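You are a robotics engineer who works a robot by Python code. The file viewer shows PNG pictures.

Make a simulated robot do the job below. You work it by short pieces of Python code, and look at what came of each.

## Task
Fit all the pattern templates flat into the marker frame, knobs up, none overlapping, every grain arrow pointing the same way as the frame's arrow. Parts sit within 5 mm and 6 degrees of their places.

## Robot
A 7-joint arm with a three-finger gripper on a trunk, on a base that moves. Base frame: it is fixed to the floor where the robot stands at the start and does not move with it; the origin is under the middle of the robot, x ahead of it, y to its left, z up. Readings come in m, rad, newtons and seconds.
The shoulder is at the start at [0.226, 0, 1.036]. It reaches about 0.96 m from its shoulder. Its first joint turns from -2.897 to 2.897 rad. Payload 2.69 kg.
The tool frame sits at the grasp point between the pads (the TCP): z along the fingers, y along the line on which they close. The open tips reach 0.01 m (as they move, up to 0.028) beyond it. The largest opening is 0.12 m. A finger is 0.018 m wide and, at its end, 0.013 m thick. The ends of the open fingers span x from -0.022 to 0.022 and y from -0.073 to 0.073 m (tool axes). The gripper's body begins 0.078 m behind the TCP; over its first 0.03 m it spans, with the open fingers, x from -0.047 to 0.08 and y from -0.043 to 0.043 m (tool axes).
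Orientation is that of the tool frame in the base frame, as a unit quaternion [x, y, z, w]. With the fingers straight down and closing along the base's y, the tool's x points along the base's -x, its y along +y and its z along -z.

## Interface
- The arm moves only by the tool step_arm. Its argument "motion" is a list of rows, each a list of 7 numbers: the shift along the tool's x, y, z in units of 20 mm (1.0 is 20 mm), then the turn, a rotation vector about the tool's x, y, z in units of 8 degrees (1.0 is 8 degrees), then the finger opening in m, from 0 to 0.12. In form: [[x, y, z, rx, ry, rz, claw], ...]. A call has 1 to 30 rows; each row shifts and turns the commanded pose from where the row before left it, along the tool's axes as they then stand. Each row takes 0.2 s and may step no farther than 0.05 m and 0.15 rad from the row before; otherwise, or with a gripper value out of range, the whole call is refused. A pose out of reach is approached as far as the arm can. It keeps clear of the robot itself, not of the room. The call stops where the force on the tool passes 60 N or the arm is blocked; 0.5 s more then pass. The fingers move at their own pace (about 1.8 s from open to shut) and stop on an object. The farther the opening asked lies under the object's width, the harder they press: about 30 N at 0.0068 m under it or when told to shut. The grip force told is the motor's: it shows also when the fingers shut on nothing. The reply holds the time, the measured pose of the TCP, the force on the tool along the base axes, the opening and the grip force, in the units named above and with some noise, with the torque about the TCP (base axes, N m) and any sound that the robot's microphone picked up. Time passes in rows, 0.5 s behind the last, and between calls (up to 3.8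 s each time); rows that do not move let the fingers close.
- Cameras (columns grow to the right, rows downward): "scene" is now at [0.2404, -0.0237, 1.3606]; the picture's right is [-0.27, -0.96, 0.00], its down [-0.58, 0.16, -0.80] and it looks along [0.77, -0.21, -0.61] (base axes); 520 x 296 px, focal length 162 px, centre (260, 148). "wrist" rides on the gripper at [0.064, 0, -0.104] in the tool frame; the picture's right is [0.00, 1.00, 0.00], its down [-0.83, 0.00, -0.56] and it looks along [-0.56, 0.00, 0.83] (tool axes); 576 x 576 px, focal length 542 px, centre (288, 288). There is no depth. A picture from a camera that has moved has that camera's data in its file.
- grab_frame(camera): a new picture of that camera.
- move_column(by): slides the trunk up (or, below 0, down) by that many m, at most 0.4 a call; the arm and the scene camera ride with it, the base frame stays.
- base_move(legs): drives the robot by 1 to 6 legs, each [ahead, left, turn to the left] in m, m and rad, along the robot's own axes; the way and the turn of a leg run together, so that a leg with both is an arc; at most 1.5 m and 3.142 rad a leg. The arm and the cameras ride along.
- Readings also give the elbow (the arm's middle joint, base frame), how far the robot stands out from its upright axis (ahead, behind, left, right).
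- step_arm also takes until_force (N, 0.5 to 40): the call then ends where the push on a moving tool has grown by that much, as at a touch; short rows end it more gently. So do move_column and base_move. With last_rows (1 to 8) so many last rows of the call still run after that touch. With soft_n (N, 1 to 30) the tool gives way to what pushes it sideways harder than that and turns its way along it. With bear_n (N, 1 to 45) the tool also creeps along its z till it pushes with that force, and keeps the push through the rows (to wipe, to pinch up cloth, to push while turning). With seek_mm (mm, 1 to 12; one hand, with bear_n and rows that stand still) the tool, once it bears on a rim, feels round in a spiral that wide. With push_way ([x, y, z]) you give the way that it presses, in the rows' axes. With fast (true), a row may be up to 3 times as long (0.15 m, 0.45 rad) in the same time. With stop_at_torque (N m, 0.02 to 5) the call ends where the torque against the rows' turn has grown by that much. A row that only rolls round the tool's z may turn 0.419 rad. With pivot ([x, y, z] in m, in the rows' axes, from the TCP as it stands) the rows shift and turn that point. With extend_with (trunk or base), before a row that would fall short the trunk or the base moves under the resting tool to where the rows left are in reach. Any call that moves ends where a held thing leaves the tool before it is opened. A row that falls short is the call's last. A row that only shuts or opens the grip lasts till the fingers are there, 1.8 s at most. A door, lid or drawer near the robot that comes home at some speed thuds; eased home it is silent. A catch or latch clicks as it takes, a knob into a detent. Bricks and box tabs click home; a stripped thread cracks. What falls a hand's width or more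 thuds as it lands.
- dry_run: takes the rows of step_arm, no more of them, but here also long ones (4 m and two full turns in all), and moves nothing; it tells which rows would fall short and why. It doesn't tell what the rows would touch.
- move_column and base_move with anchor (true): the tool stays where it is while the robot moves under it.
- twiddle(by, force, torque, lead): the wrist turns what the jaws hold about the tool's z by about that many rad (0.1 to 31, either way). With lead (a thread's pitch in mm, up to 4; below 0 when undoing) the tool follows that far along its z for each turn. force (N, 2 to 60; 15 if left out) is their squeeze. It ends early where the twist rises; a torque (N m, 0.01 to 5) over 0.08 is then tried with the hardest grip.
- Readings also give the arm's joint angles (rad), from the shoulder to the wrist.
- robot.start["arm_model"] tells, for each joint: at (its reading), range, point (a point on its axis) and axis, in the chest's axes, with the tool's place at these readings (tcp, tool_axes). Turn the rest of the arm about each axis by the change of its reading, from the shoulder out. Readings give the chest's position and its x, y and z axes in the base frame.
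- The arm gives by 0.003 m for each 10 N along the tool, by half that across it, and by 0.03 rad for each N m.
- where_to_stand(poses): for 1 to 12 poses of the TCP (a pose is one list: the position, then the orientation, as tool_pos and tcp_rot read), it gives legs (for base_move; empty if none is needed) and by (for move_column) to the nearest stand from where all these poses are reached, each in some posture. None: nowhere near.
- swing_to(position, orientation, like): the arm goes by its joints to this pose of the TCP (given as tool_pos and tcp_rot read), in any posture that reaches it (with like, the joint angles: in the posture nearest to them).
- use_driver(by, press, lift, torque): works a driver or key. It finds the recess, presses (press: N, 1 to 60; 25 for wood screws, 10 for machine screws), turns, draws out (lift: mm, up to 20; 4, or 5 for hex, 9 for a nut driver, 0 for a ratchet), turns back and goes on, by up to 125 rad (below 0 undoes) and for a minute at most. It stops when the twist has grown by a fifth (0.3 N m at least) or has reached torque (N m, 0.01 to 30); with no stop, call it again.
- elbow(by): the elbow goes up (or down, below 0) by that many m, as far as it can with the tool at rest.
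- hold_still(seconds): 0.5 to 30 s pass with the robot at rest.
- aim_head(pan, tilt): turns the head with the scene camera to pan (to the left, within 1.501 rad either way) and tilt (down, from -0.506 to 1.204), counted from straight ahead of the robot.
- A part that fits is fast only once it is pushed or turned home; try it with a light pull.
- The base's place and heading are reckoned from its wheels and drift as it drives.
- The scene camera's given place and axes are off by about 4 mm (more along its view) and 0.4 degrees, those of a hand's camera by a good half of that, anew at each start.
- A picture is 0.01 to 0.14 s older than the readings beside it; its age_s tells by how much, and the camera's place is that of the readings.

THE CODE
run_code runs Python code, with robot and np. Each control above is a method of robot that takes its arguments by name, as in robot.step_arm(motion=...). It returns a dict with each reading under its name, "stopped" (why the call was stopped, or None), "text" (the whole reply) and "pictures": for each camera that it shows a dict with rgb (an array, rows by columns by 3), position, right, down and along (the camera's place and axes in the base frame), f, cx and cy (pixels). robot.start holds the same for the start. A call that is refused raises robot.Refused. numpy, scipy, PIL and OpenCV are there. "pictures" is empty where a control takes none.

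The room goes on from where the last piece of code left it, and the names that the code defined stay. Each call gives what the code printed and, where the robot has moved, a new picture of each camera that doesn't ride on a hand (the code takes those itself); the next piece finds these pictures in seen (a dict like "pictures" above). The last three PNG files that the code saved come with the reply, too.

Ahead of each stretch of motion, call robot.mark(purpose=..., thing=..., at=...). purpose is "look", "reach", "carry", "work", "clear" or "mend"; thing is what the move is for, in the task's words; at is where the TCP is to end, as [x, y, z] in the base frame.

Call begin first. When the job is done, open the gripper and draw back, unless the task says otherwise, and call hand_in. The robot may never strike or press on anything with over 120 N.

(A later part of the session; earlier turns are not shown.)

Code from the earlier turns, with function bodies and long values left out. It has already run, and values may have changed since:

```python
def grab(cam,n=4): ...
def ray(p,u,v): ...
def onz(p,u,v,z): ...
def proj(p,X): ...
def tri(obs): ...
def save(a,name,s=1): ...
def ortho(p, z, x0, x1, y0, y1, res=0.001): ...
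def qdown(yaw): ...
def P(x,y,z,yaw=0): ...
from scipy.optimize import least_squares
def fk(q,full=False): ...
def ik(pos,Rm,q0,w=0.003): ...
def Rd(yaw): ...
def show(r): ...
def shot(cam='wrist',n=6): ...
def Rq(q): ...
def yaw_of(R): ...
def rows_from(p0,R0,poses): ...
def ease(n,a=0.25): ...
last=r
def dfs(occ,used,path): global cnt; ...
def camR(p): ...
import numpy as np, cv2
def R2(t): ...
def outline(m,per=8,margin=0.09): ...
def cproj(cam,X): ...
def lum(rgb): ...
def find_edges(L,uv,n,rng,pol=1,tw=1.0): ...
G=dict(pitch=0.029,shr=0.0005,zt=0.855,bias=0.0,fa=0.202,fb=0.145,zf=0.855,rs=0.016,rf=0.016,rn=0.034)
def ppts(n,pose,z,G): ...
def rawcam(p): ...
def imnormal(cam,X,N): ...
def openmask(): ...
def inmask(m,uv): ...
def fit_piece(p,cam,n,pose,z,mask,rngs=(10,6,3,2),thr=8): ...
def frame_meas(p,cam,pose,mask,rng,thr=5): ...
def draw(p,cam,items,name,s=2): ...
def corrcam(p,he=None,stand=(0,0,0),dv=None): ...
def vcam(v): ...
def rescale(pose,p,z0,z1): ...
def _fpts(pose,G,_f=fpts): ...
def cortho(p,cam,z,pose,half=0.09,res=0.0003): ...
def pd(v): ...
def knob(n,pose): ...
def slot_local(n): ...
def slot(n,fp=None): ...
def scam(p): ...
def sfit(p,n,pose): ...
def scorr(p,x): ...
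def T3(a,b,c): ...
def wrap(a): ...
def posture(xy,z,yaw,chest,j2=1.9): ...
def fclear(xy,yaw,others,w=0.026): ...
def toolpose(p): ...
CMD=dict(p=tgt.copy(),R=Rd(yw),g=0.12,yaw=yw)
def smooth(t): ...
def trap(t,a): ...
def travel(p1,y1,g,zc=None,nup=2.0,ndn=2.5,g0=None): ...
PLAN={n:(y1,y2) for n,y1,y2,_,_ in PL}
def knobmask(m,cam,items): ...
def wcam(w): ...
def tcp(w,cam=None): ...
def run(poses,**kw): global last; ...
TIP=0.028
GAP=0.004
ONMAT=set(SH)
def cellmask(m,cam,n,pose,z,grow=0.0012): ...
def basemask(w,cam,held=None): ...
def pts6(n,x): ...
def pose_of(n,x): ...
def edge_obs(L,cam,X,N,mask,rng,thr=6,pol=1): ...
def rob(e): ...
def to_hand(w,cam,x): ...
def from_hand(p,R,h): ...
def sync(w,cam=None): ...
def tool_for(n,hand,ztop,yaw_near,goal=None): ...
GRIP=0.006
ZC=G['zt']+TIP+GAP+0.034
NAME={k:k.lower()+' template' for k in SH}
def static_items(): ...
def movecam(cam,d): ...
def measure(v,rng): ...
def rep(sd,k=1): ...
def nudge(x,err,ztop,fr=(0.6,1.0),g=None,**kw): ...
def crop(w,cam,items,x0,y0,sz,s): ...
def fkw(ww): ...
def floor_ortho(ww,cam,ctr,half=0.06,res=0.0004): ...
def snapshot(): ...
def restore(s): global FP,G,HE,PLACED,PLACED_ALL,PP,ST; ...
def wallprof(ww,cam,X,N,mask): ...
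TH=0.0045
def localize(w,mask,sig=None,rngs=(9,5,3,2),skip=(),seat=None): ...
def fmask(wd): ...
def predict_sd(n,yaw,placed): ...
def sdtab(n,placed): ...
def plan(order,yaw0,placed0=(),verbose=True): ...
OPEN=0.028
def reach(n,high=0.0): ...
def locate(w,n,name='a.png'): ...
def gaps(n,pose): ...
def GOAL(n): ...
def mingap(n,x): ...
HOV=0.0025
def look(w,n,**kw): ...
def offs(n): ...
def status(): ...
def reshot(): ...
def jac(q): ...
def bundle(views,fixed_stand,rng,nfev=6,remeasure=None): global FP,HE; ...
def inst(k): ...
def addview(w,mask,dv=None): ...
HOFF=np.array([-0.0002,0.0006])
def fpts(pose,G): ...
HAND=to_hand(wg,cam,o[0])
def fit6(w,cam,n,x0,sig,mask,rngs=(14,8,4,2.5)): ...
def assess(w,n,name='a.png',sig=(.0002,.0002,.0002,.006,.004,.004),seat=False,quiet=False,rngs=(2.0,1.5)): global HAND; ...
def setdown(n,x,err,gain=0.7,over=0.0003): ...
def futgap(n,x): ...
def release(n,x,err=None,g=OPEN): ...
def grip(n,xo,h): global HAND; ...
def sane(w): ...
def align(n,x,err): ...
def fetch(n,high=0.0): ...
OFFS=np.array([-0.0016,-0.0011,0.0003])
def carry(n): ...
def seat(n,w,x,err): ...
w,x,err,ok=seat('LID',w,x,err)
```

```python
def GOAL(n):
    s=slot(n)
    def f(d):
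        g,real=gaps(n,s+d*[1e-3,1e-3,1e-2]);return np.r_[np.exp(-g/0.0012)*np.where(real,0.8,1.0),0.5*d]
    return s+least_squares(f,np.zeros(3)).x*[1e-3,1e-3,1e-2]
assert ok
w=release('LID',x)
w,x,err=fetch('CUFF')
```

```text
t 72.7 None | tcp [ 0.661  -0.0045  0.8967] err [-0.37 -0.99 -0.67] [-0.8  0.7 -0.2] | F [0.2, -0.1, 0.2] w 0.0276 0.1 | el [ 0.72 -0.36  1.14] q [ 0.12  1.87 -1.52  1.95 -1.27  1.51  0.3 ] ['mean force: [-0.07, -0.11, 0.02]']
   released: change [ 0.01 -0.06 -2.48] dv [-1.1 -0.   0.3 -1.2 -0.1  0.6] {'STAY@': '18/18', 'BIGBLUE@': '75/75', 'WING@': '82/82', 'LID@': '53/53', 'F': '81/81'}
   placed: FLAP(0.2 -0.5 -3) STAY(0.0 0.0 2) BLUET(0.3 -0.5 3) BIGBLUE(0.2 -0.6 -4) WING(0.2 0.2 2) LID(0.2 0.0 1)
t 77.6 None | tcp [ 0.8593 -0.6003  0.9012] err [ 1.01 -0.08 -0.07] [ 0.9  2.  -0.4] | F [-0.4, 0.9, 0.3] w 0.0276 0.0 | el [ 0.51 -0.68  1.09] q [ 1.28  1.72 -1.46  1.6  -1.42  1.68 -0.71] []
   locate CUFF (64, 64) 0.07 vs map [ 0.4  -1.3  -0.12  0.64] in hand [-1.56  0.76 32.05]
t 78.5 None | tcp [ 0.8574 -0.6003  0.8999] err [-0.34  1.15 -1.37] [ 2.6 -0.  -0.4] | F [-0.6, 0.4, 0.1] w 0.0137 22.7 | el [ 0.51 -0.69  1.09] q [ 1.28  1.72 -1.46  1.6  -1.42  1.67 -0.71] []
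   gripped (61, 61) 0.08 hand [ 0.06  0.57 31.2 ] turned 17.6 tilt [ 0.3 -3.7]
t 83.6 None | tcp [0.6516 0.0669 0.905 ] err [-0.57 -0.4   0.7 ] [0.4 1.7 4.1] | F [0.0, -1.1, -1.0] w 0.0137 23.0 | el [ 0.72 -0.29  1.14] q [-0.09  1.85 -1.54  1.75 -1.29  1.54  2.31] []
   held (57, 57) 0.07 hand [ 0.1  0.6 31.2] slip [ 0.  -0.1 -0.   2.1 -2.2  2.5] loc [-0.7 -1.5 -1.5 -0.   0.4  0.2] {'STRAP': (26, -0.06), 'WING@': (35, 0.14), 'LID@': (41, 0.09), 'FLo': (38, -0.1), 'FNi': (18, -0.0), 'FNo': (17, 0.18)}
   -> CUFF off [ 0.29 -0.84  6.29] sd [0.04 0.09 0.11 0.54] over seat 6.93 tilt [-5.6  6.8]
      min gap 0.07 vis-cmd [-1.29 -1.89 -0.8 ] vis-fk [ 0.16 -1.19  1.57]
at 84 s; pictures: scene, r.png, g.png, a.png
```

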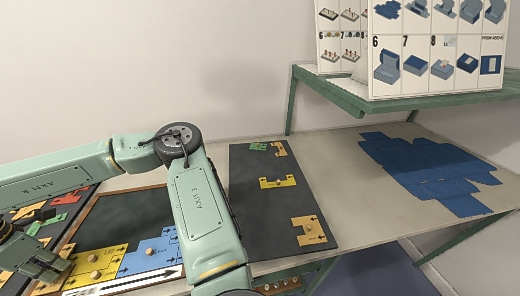

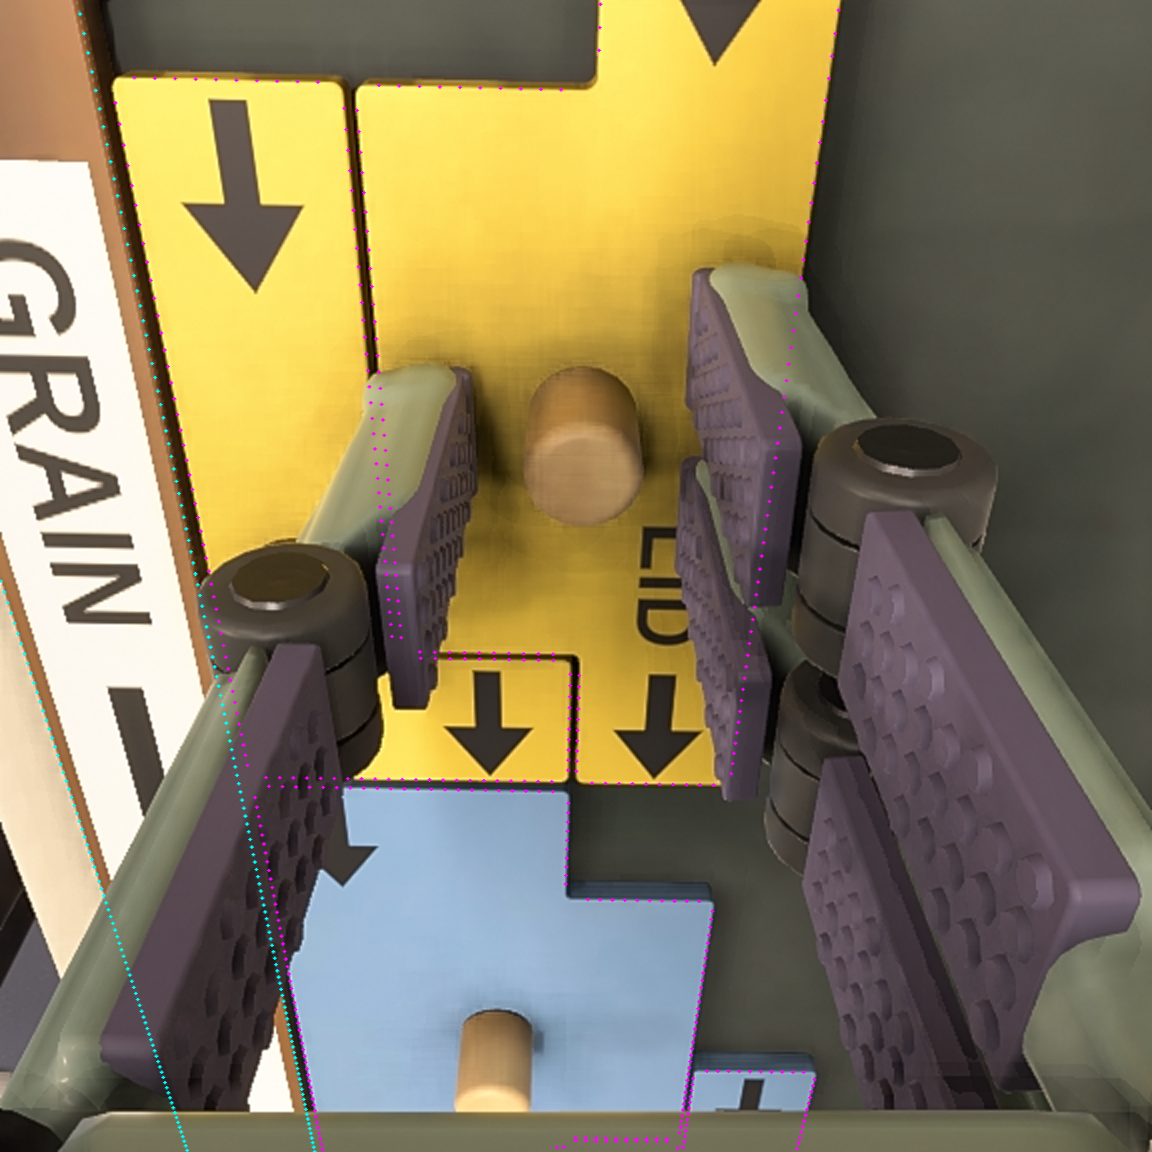

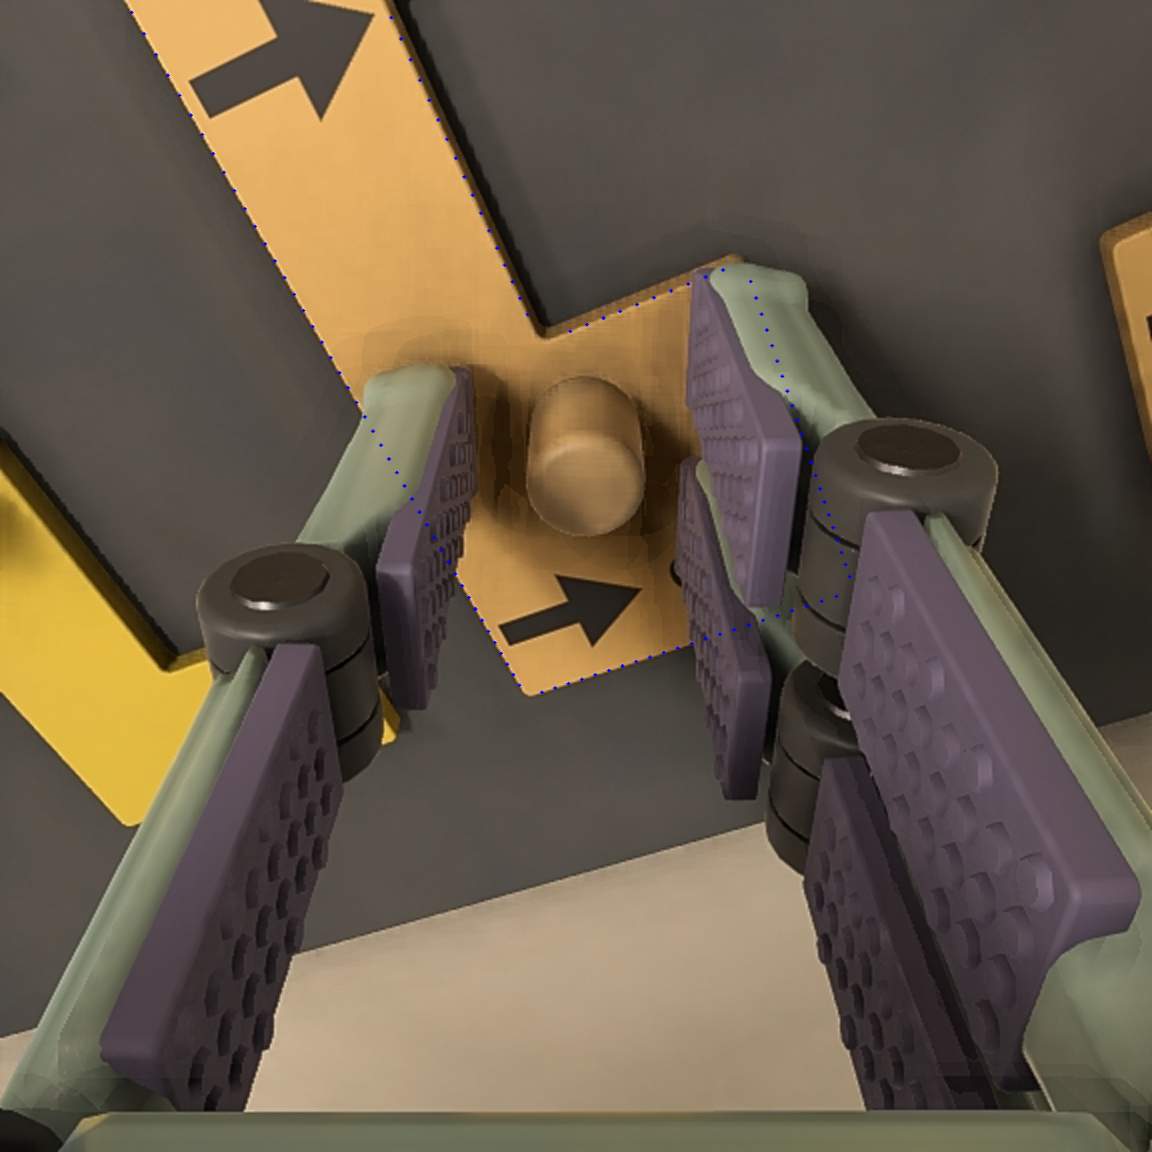

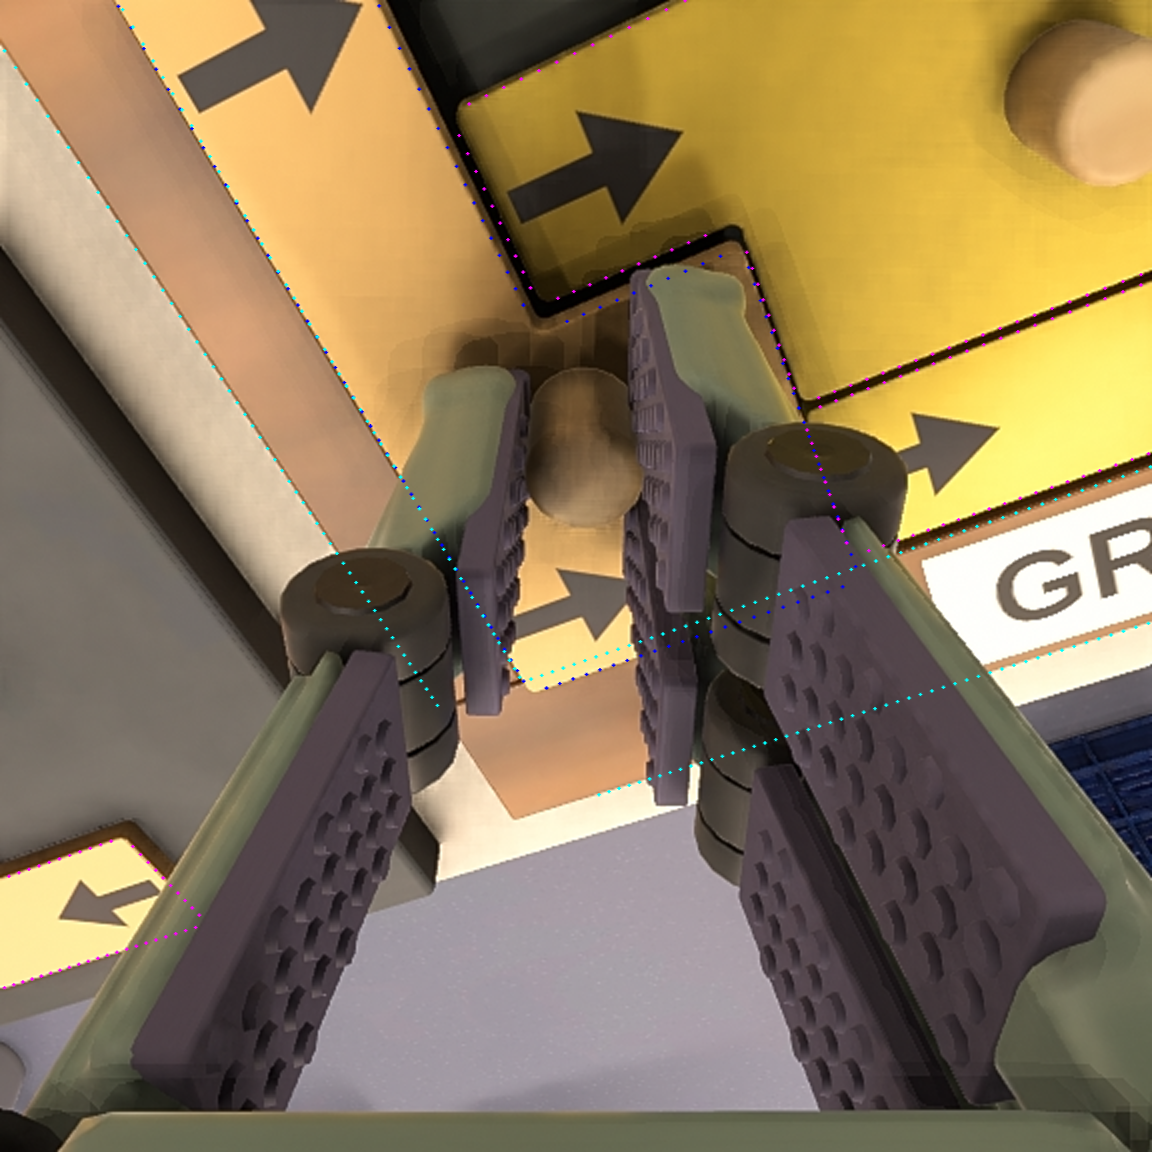

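```python
HOFF=np.array([-0.0001,0.00055])
w,x,err,ok=seat('CUFF',w,x,err)
```

```text
t 84.3 None | tcp [0.6506 0.0666 0.903 ] err [-1.32 -1.48 -1.25] [-0.6  2.7 -0.4] | F [0.1, 0.2, 0.7] w 0.0137 22.3 | el [ 0.72 -0.29  1.14] q [-0.09  1.85 -1.54  1.75 -1.29  1.54  2.32] []
   held (57, 57) 0.04 hand [ 0.2  0.6 31.2] slip [ 0.  -0.   0.   0.8 -0.7  0.4] loc [-0.2 -1.   0.4  1.3  1.1  0.8] {'STRAP': (26, -0.07), 'WING@': (35, 0.07), 'LID@': (40, 0.1), 'FLo': (38, -0.1), 'FNi': (18, -0.02), 'FNo': (16, 0.13)}
   -> CUFF off [-0.41 -0.63 -2.29] sd [0.04 0.09 0.11 0.54] over seat 6.85 tilt [-5.9  9. ]
      min gap 0.50 vis-cmd [-1.69 -2.44 -0.77] vis-fk [-0.64 -1.45  0.85]
t 85.3 None | tcp [0.6518 0.068  0.8968] err [-0.13 -0.52 -0.89] [0.1 0.7 0.8] | F [0.4, 1.1, -0.8] w 0.0137 23.5 | el [ 0.72 -0.29  1.14] q [-0.1   1.84 -1.56  1.75 -1.3   1.54  2.32] []
   held (61, 61) 0.05 hand [-0.   0.6 31.2] slip [-0.1  0.1  0.1 -2.  -1.1 -1.4] loc [-0.7 -1.1  0.1  0.5  2.9  0.1] {'STRAP': (22, -0.05), 'WING@': (31, 0.09), 'LID@': (38, 0.14), 'FLi': (7, -0.03), 'FLo': (35, -0.24), 'FNi': (25, 0.01), 'FNo': (14, 0.31)}
   -> CUFF off [ 0.03  0.79 -3.87] sd [0.04 0.07 0.1  0.53] over seat 0.55 tilt [-7.2  7.4]
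      min gap 0.33 vis-cmd [-1.09 -1.53 -0.58] vis-fk [-0.43 -0.9   1.2 ]
      future gap 1.27 goal-slot [ 0.13 -0.11  0.76]
at 85 s; pictures: scene, a.png
```

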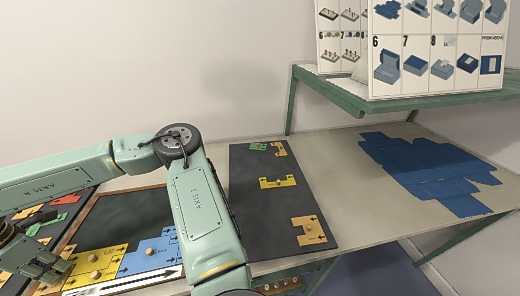

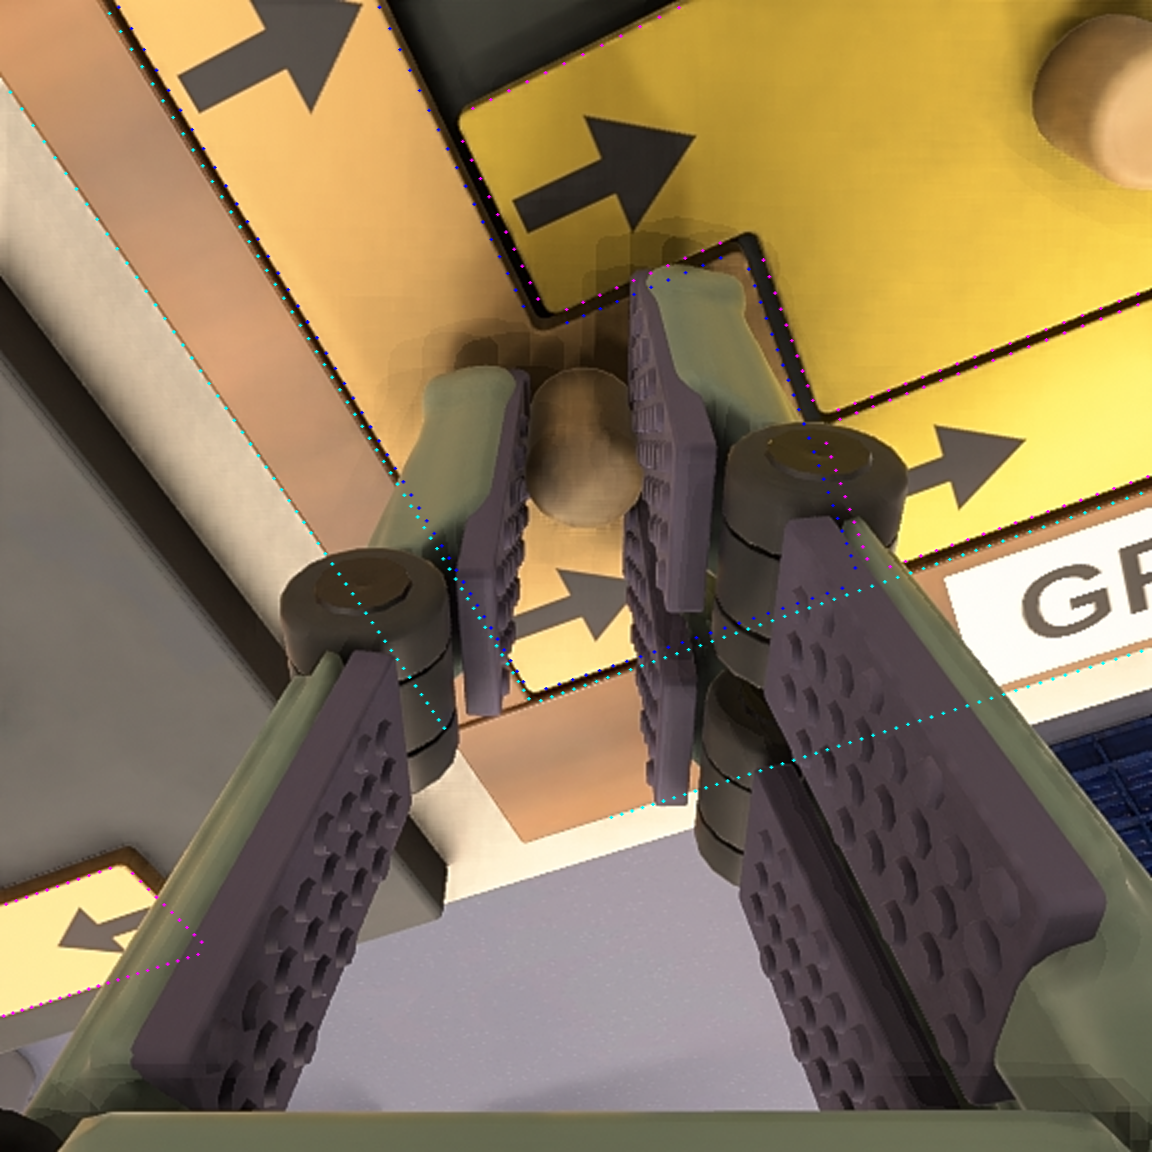

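```python
def setdown(n,x,err,gain=0.5,over=0.0003):
    e=err*[gain,gain,gain if abs(err[2])>0.004 else 0]+[0.0003,0,0]
    w=nudge(x,e,G['zp']+over,fr=(0.25,0.65,1.0,1.0),until_force=8);return (w,)+look(w,n)
assert ok
w=release('CUFF',x);OFFS=np.array([-0.0014,-0.0012,0.0])
w,x,err=fetch('TANU')
```

```text
t 86.1 None | tcp [0.6517 0.068  0.8968] err [-0.23 -0.52 -0.89] [0.2 0.6 0.9] | F [0.3, 1.1, 0.5] w 0.0277 0.0 | el [ 0.72 -0.29  1.14] q [-0.1   1.84 -1.56  1.75 -1.3   1.54  2.32] ['mean force: [-0.05, 0.23, -0.41]']
   released: change [0.18 0.59 0.89] dv [-0.4 -0.4  0.5  0.3  1.1 -0. ] {'STRAP': '9/9', 'WING@': '23/23', 'LID@': '46/46', 'CUFF@': '64/64', 'F': '100/109'}
   placed: FLAP(0.1 -0.7 -4) STAY(-0.0 -0.2 2) BLUET(0.2 -0.7 3) BIGBLUE(0.2 -0.8 -4) WING(0.2 -0.0 2) LID(0.2 -0.2 1) CUFF(0.0 0.8 -2)
Traceback (most recent call last):
  File "code65", line 7, in <module>
    w,x,err=fetch('TANU')
            ~~~~~^^^^^^^^
  File "code61", line 3, in fetch
    w=reach(n,high);xo,h=locate(w,n,'g.png')
  File "code44", line 8, in reach
    return run(ps)
  File "code25", line 14, in run
    r=robot.step_arm(motion=rows,**kw);last=r
Refused: row 12 steps farther than a row can; nothing moved
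at 86 s; pictures: scene, r.png
```

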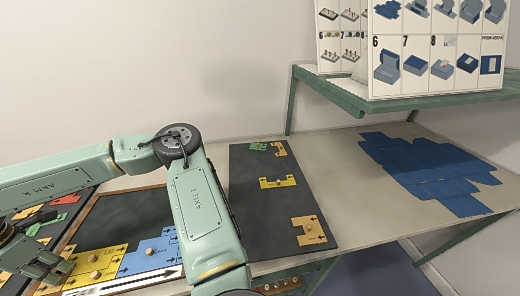

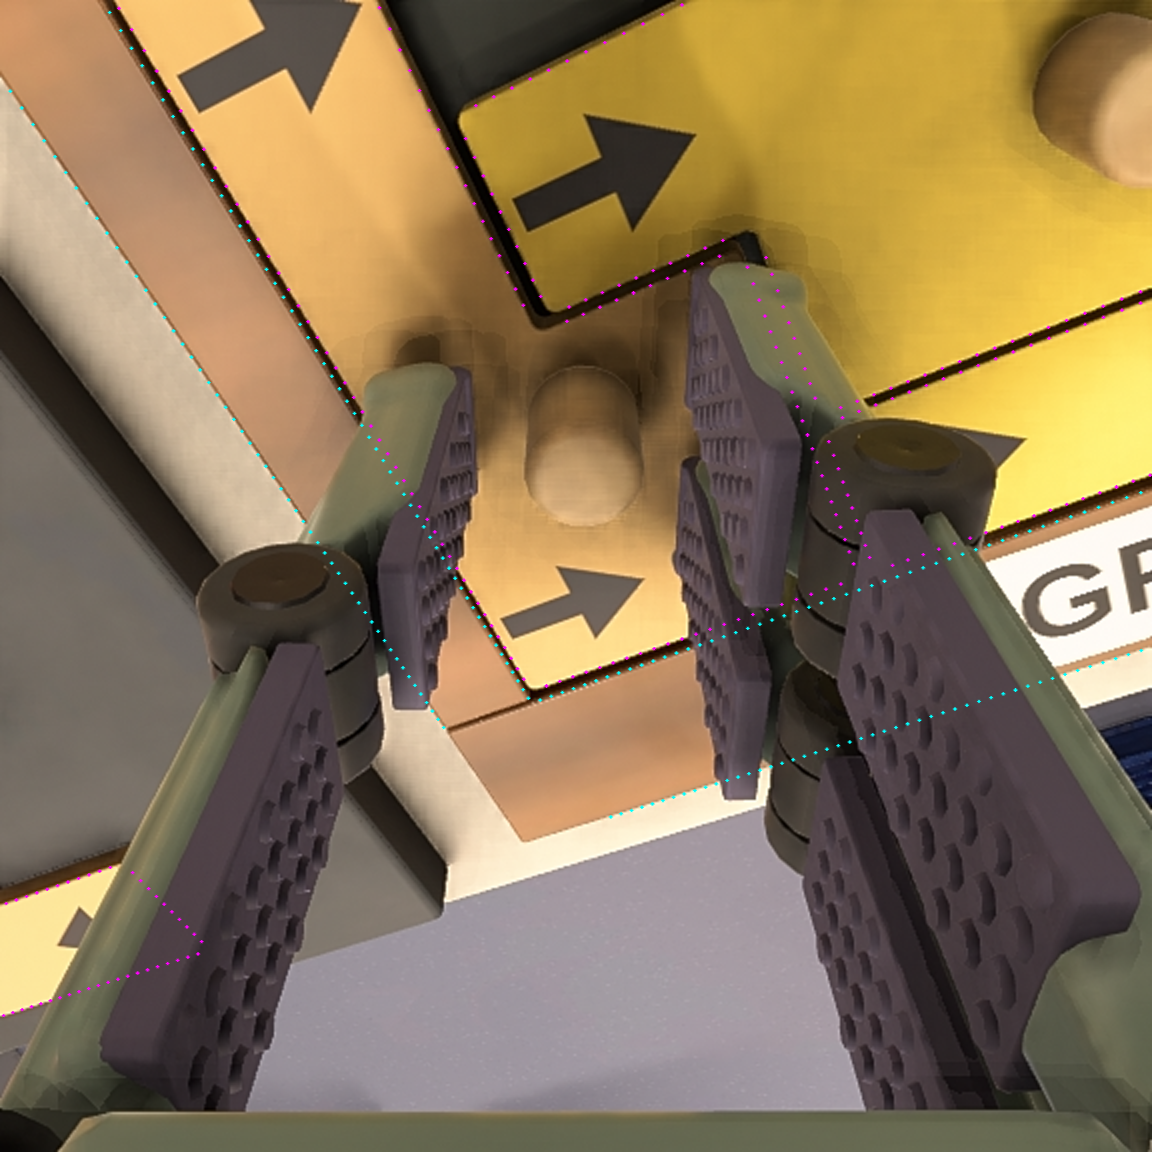

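```python
def travel(p1,y1,g,zc=None,nup=2.0,ndn=2.5,g0=None):
    p0=CMD['p'];y0=CMD['yaw'];p1=np.array(p1,float);zc=max(p0[2],p1[2]) if zc is None else zc
    up=zc-p0[2]>1e-4;dn=zc-p1[2]>1e-4
    sh=np.array(last['chest position'][:2])+[0.1,0]
    s=np.linspace(0,1,101);XY=p0[:2]+s[:,None]*(p1[:2]-p0[:2]);rr=np.linalg.norm(XY-sh,axis=1)
    rmin=min(0.29,rr[0],rr[-1])
    if rr.min()<rmin-1e-4:
        u=(p1[:2]-p0[:2]);u/=np.linalg.norm(u);nrm=np.array([-u[1],u[0]]);nrm*=np.sign(nrm@(p0[:2]-sh))
        for k in np.arange(0,0.2,0.002):
            Q=XY+nrm*(k*4*s*(1-s))[:,None]
            if np.linalg.norm(Q-sh,axis=1).min()>rmin-0.001: break
        XY=Q
    s=np.r_[0,np.cumsum(np.linalg.norm(np.diff(XY,axis=0),axis=1))];dist=s[-1];s/=max(dist,1e-9)
    base=max(dist/0.044,abs(y1-y0)/0.146,1.5);acc=2.5;nl=base+acc
    t0=nup*0.7 if up else 0;T=t0+nl+(ndn*0.75 if dn else 0);N=int(np.ceil(T));nl+=N-T
    out=[]
    for i in range(1,N+1):
        f=float(trap((i-t0)/nl,min(.5,acc/nl)));xy=[np.interp(f,s,XY[:,0]),np.interp(f,s,XY[:,1])]
        z=zc-(zc-p0[2])*(1-smooth(i/(nup+0.6)))-(zc-p1[2])*smooth((i-(N-ndn-0.5))/(ndn+0.5))
        out.append((np.r_[xy,z],y0+(y1-y0)*f,g if (g0 is None or i>nup) else g0))
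    return out
w,x,err=fetch('TANU')
```

```text
t 90.9 None | tcp [ 0.583  -0.5893  0.9029] err [-0.   -2.    1.59] [-2.1 -2.8  3.6] | F [0.0, 0.6, -0.3] w 0.0277 0.1 | el [ 0.24 -0.68  1.1 ] q [ 2.07  1.72 -1.3   2.4  -1.27  1.64  1.23] []
   locate TANU (45, 45) 0.05 vs map [ 0.11 -0.83  0.45 -1.18] in hand [-1.04 -0.27 33.13]
t 91.8 None | tcp [ 0.5839 -0.5869  0.9   ] err [ 0.81 -0.89 -0.12] [-2.2 -3.6  4.6] | F [0.1, -0.3, 0.6] w 0.0138 22.0 | el [ 0.24 -0.68  1.1 ] q [ 2.06  1.72 -1.3   2.4  -1.28  1.64  1.24] []
   gripped (67, 67) 0.06 hand [ 0.07  0.7  30.66] turned 18.3 tilt [ 2.  -3.1]
t 98.1 None | tcp [0.7314 0.0189 0.9036] err [-1.45 -1.2  -0.42] [ 2.  -5.4 -0.3] | F [0.0, 0.2, -0.8] w 0.0138 21.8 | el [ 0.73 -0.34  1.1 ] q [ 0.06  1.75 -1.46  1.7  -1.39  1.65 -0.66] []
   held (67, 67) 0.03 hand [ 0.1  0.7 30.7] slip [-0.1  0.   0.   1.7  1.4  0. ] loc [-0.   0.1 -0.6 -1.4 -1.3  0.3] {'LID@': (46, 0.08), 'CUFF@': (9, -0.22), 'FLi': (15, 0.08), 'FFi': (7, -0.1)}
   -> TANU off [0.2  0.05 1.66] sd [0.03 0.04 0.16 0.52] over seat 7.16 tilt [-2.1 -7.6]
      min gap 1.48 vis-cmd [-1.34 -1.18 -0.9 ] vis-fk [-1.64  0.93  0.66]
at 98 s; pictures: scene, g.png, a.png
```

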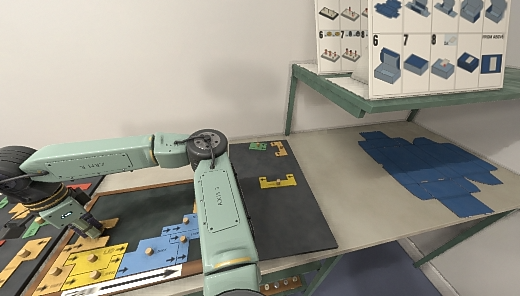

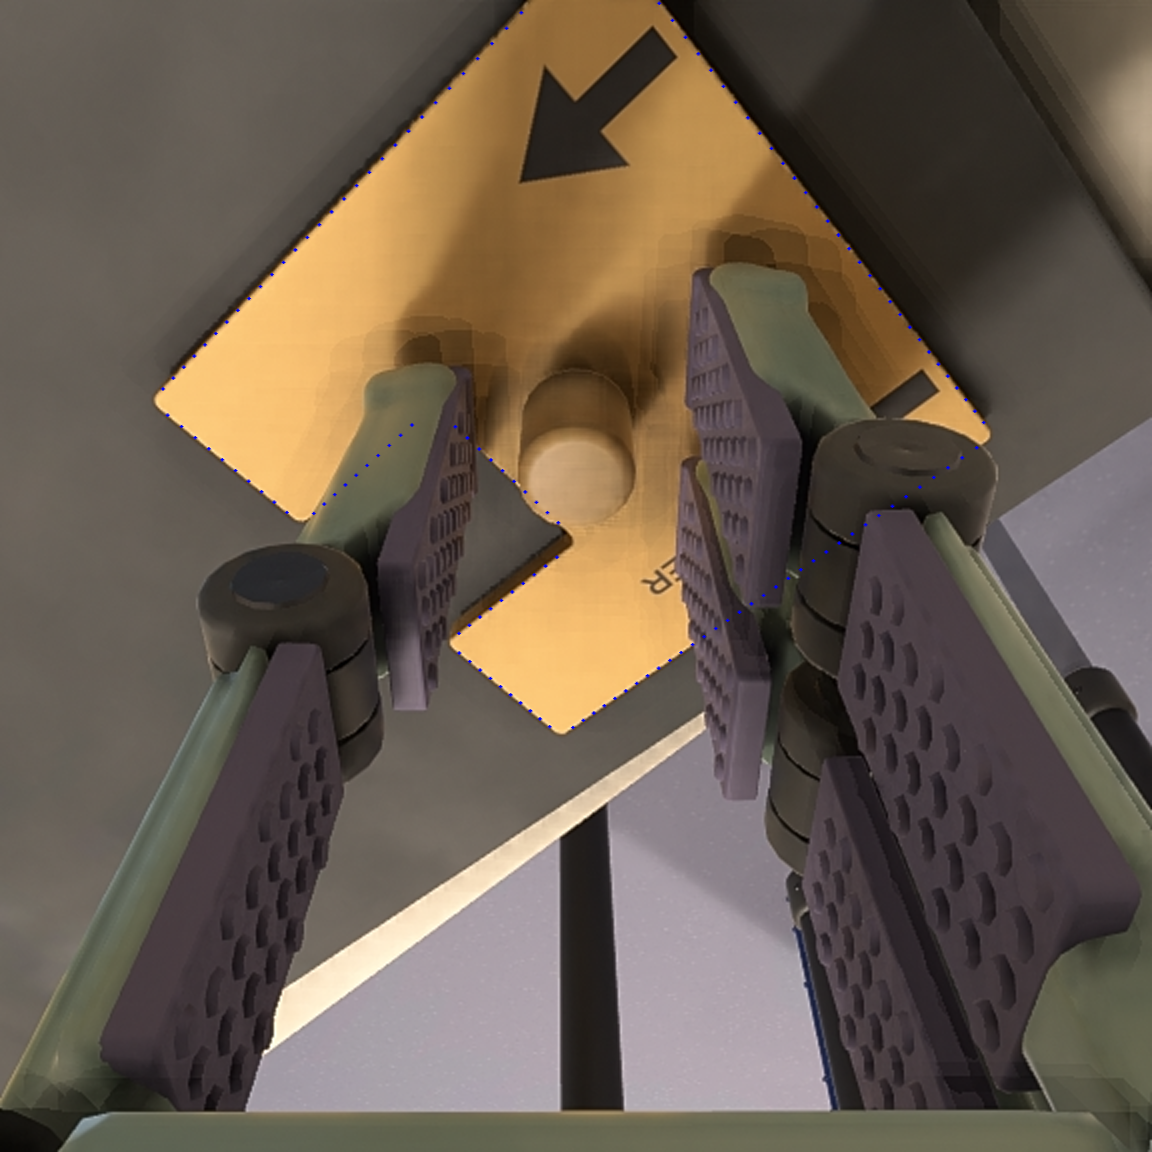

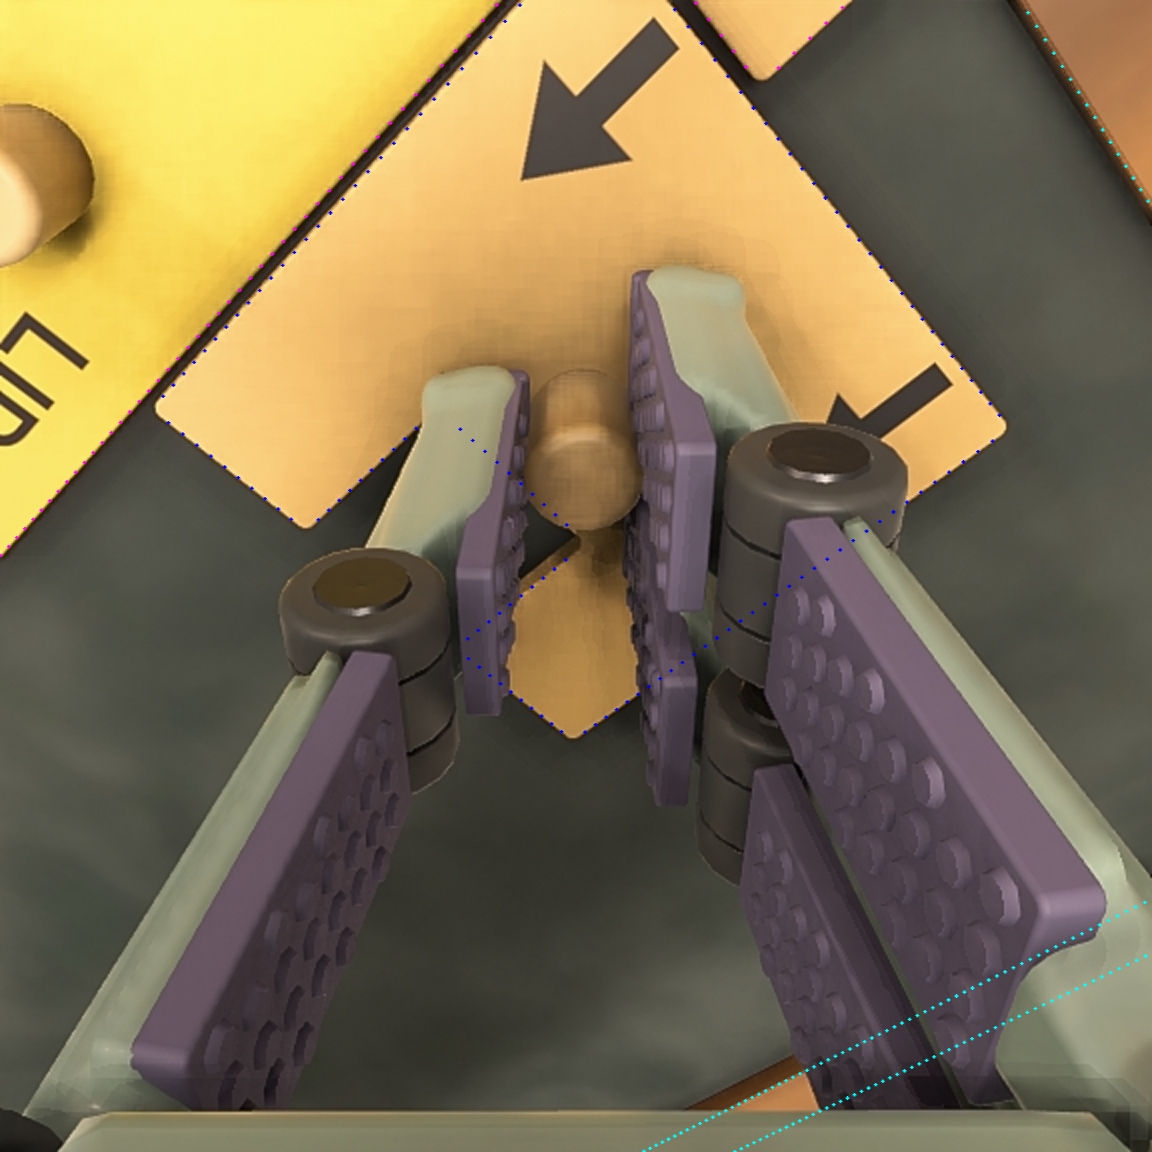

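```python
def good(n,x,err):
    g,real=gaps(n,pose_of(n,x));fg=g[~real].min() if (~real).any() else 0.002
    return fg>0.00075 and np.abs(err[:2]).max()<0.0011
def complete(n,w,x,err):
    w,x,err,ok=seat(n,w,x,err)
    if ok and not good(n,x,err):
        print('   trim');w=nudge(x,err*0.55,x[2],fr=(1.0,1.0));x,err=look(w,n);print('      future gap %.2f'%(futgap(n,x)*1e3));ok=sane(w) and good(n,x,err)
    if ok: w=release(n,x)
    return w,x,err,ok
def grip(n,xo,h):
    global HAND
    R=Rd(CMD['yaw']);d=R@(h[0]-np.r_[HOFF,TIP+GAP]);p0=CMD['p'].copy();y=CMD['yaw']
    if abs(d[2])<0.0015: d[2]=0
    if abs(d[2])>0.004: ps=[(p0+np.r_[d[:2]*min(1,2*s),d[2]*s],y,OPEN) for s in(0.3,0.75,1.0)]+[(p0+d,y,GRIP)]
    elif np.linalg.norm(d[:2])>0.0013 or abs(d[2])>0.0015: ps=[(p0+d*.7,y,0.023),(p0+d*.7,y,GRIP)]
    else: ps=[(p0,y,GRIP)]
    w=run(ps);cam=wcam(w);p_,R_=tcp(w);k=p_+R_@np.r_[HOFF,TIP+GAP]
    m=knobmask(basemask(w,cam,n),cam,[(k[:2],G['zt'])])
    o=fit6(w,cam,n,np.r_[k[:2],G['zt'],xo[3],0,0],[.001,.001,.001,.05,.005,.005],m);HAND=to_hand(w,cam,o[0])
    print('   gripped',o[2:4],round(o[4],2),'hand',np.round(HAND[0]*1e3,2),'turned',round((o[0][3]-xo[3])*1e3,1),'tilt',np.round(o[0][4:]*1e3,1))
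    assert 0.012<last['gripper_width']<0.016 and o[2]>0.8*o[3]
    return w
w,x,err,ok=complete('TANU',w,x,err)
if ok: w,x,err=fetch('FACING')
```

```text
t 99.2 None | tcp [0.7309 0.0197 0.8969] err [-1.49 -0.3  -0.36] [ 2.4 -3.7  0.4] | F [-0.2, -0.9, -1.0] w 0.0138 22.2 | el [ 0.73 -0.34  1.1 ] q [ 0.05  1.74 -1.47  1.7  -1.39  1.64 -0.66] []
   held (67, 67) 0.04 hand [ 0.1  0.6 30.7] slip [-0.  -0.  -0.   0.1  0.7  0. ] loc [ 0.2  0.1 -0.4 -0.   0.   0. ] {'LID@': (15, -0.0), 'CUFF@': (11, -0.03), 'FLi': (14, 0.03)}
   -> TANU off [-0.27  1.01  2.15] sd [0.04 0.03 0.21 0.48] over seat 0.46 tilt [ 0.4 -4.4]
      min gap 0.97 vis-cmd [-1.32 -0.23 -0.74] vis-fk [-1.55  0.37 -0.38]
      future gap 0.41 goal-slot [-0.03  0.06 -1.37]
   trim
t 99.7 None | tcp [0.731  0.0198 0.897 ] err [-1.53  0.27 -0.26] [ 2.5 -3.8  1.6] | F [-0.9, -0.3, -0.7] w 0.0138 22.0 | el [ 0.73 -0.34  1.1 ] q [ 0.05  1.74 -1.47  1.7  -1.39  1.64 -0.66] []
   held (67, 67) 0.04 hand [ 0.1  0.6 30.7] slip [ 0.  -0.  -0.   0.1  0.2 -0.1] loc [ 0.1  0.1 -0.4 -0.   0.1  0. ] {'LID@': (15, 0.01), 'CUFF@': (11, -0.05), 'FLi': (14, 0.02)}
   -> TANU off [-0.26  1.02  2.31] sd [0.04 0.03 0.21 0.48] over seat 0.52 tilt [ 0.7 -4.5]
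      min gap 0.98 vis-cmd [-1.46  0.33 -0.67] vis-fk [-1.54  0.37 -0.35]
      future gap 0.39
at 100 s; pictures: scene, a.png
```

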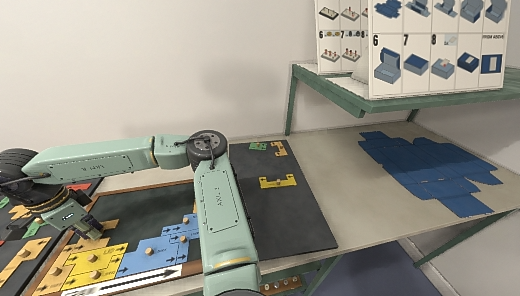

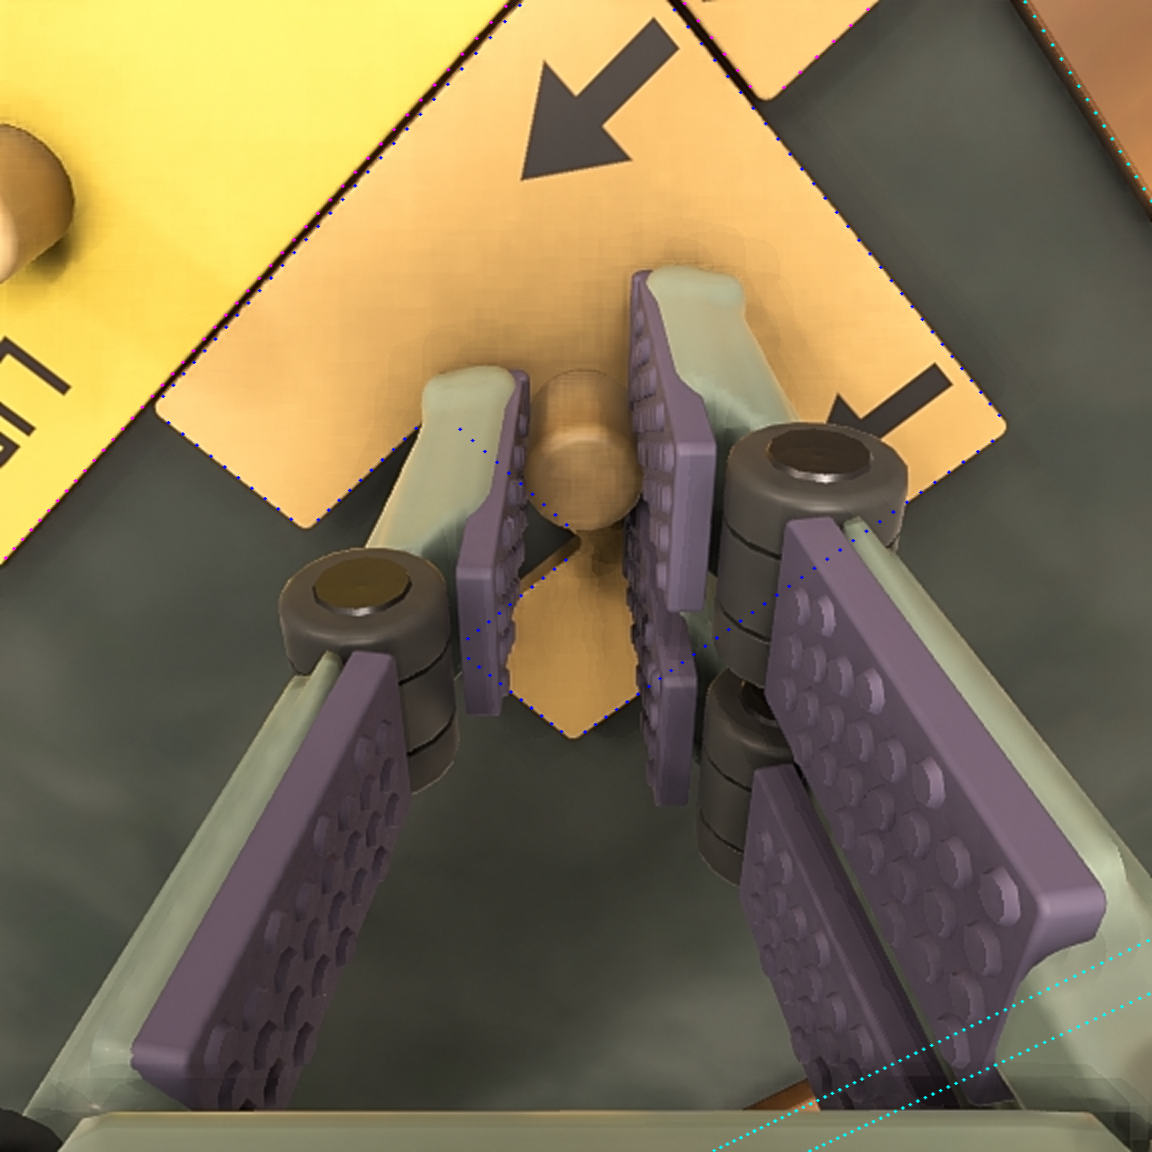

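```python
w=nudge(x,np.array([0,0.0004,0]),x[2],fr=(1.0,));x,err=look(w,'TANU',name=None);print(futgap('TANU',x))
```

```text
t 100.3 None | tcp [0.7312 0.018  0.898 ] err [-1.32 -1.07  0.8 ] [ 1.  -3.7  2.1] | F [0.3, 0.6, -0.1] w 0.0138 22.5 | el [ 0.73 -0.35  1.1 ] q [ 0.06  1.74 -1.47  1.71 -1.39  1.65 -0.66] []
   held (67, 67) 0.04 hand [ 0.1  0.6 30.7] slip [-0.  -0.   0.   0.3  0.2 -0.2] loc [-0.5  0.3 -0.5  0.   0.3 -0.4] {'LID@': (15, 0.0), 'CUFF@': (10, -0.04), 'FLi': (12, 0.04)}
   -> TANU off [-0.72 -0.54  2.62] sd [0.04 0.03 0.21 0.49] over seat 1.48 tilt [-0.5 -4.3]
      min gap 0.60 vis-cmd [-1.9  -0.78  0.28] vis-fk [-1.12  0.79  0.65]
0.0007892818775468864
at 100 s; pictures: scene
```

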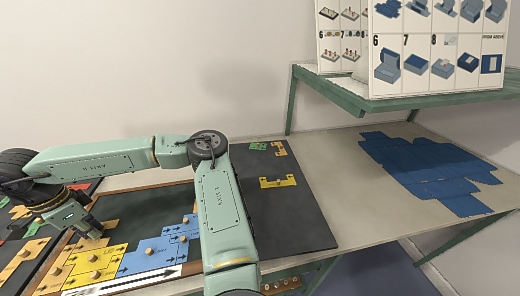

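```python
w=nudge(x,np.zeros(3),x[2]-0.0007,fr=(1.0,));x,err=look(w,'TANU',name=None);print(futgap('TANU',x))
ok=good('TANU',x,err)
if ok:
    x[2]=min(x[2],G['zp']+0.0008);w=release('TANU',x);w,x,err=fetch('FACING')
```

```text
t 100.9 None | tcp [0.73  0.018 0.896] err [-2.52 -1.11 -0.56] [ 0.1 -1.2  1. ] | F [-0.1, -0.1, -0.5] w 0.0138 21.6 | el [ 0.73 -0.34  1.1 ] q [ 0.06  1.74 -1.47  1.71 -1.4   1.64 -0.66] []
   held (66, 66) 0.03 hand [ 0.1  0.6 30.7] slip [-0.  -0.  -0.   0.8  0.1  0.6] loc [ 1.4  0.1 -0.2  0.2 -0.6 -0.2] {'LID@': (45, 0.08), 'CUFF@': (10, -0.02), 'FLi': (11, -0.06)}
   -> TANU off [ 0.03 -0.77  2.58] sd [0.03 0.04 0.21 0.55] over seat -0.23 tilt [-1.1 -2.3]
      min gap 1.36 vis-cmd [-1.09 -0.97 -0.71] vis-fk [-1.23  0.34 -0.11]
0.0007331567021735968
at 101 s; pictures: scene
```

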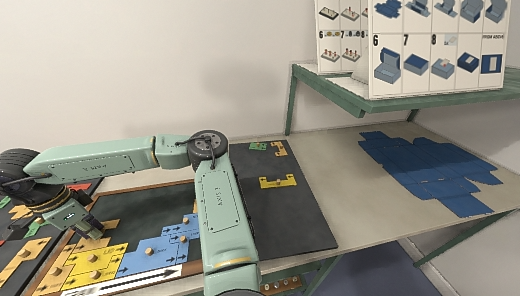

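```python
w=release('TANU',x);w,x,err=fetch('FACING')
```

```text
t 101.4 None | tcp [0.7299 0.0181 0.896 ] err [-2.64 -1.03 -0.56] [-0.2 -0.9  1.3] | F [0.6, 0.0, 0.4] w 0.0276 0.1 | el [ 0.73 -0.34  1.1 ] q [ 0.06  1.74 -1.47  1.71 -1.4   1.64 -0.66] ['mean force: [0.19, -0.09, 0.25]']
   released: change [-0.42  0.03 -0.34] dv [ 1.2  0.2  0.1 -0.1 -0.5 -0.1] {'LID@': '45/45', 'CUFF@': '10/10', 'TANU@': '71/71', 'F': '11/11'}
   placed: FLAP(0.1 -0.7 -3) STAY(-0.0 -0.2 2) BLUET(0.3 -0.7 3) BIGBLUE(0.2 -0.8 -4) WING(0.2 -0.1 2) LID(0.2 -0.2 2) CUFF(0.1 0.8 -2) TANU(-0.4 -0.7 1)
t 105.7 None | tcp [ 0.7729 -0.5622  0.9003] err [ 2.25 -0.73 -1.  ] [ 0.2 -1.6 -0.8] | F [-0.2, 1.2, -0.1] w 0.0276 0.1 | el [ 0.45 -0.71  1.09] q [ 1.47  1.7  -1.4   1.96 -1.38  1.67 -1.32] []
   locate FACING (79, 80) 0.06 vs map [ 0.79 -0.86  0.8  -0.05] in hand [ 0.16 -0.93 30.2 ]
t 106.6 None | tcp [ 0.7711 -0.5621  0.9018] err [ 1.5  -0.55 -0.81] [-0.9 -0.5 -0.6] | F [0.3, 0.9, -0.5] w 0.0138 21.9 | el [ 0.44 -0.71  1.09] q [ 1.48  1.7  -1.4   1.97 -1.38  1.67 -1.32] []
   gripped (57, 57) 0.05 hand [-0.57  0.49 31.61] turned -18.0 tilt [0.2 0.6]
t 112.6 None | tcp [0.8714 0.0105 0.9051] err [-2.09 -1.44  0.07] [-3.   0.   9.6] | F [-0.2, -0.1, -0.5] w 0.0138 21.3 | el [ 0.72 -0.31  1.14] q [-0.02  1.88 -1.72  1.24 -1.23  1.53  2.44] []
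   held (57, 57) 0.08 hand [-0.6  0.6 31.6] slip [-0.1  0.   0.  -1.4  0.5 -0.3] loc [-0.3  1.2  0.3 -0.  -0.6 -1. ] {'H': (7, -0.1), 'TAB': (23, -0.01), 'TANU@': (13, -0.04), 'FLi': (2, 0.17), 'FLo': (33, 0.07), 'FFi': (25, -0.21), 'FFo': (27, -0.24)}
   -> FACING off [-0.99  0.91  7.24] sd [0.03 0.15 0.11 0.56] over seat 8.40 tilt [-3.5 -2. ]
      min gap 0.26 vis-cmd [-2.32 -0.22  0.32] vis-fk [-0.94 -0.16  2.27]
at 113 s; pictures: scene, r.png, g.png, a.png
```

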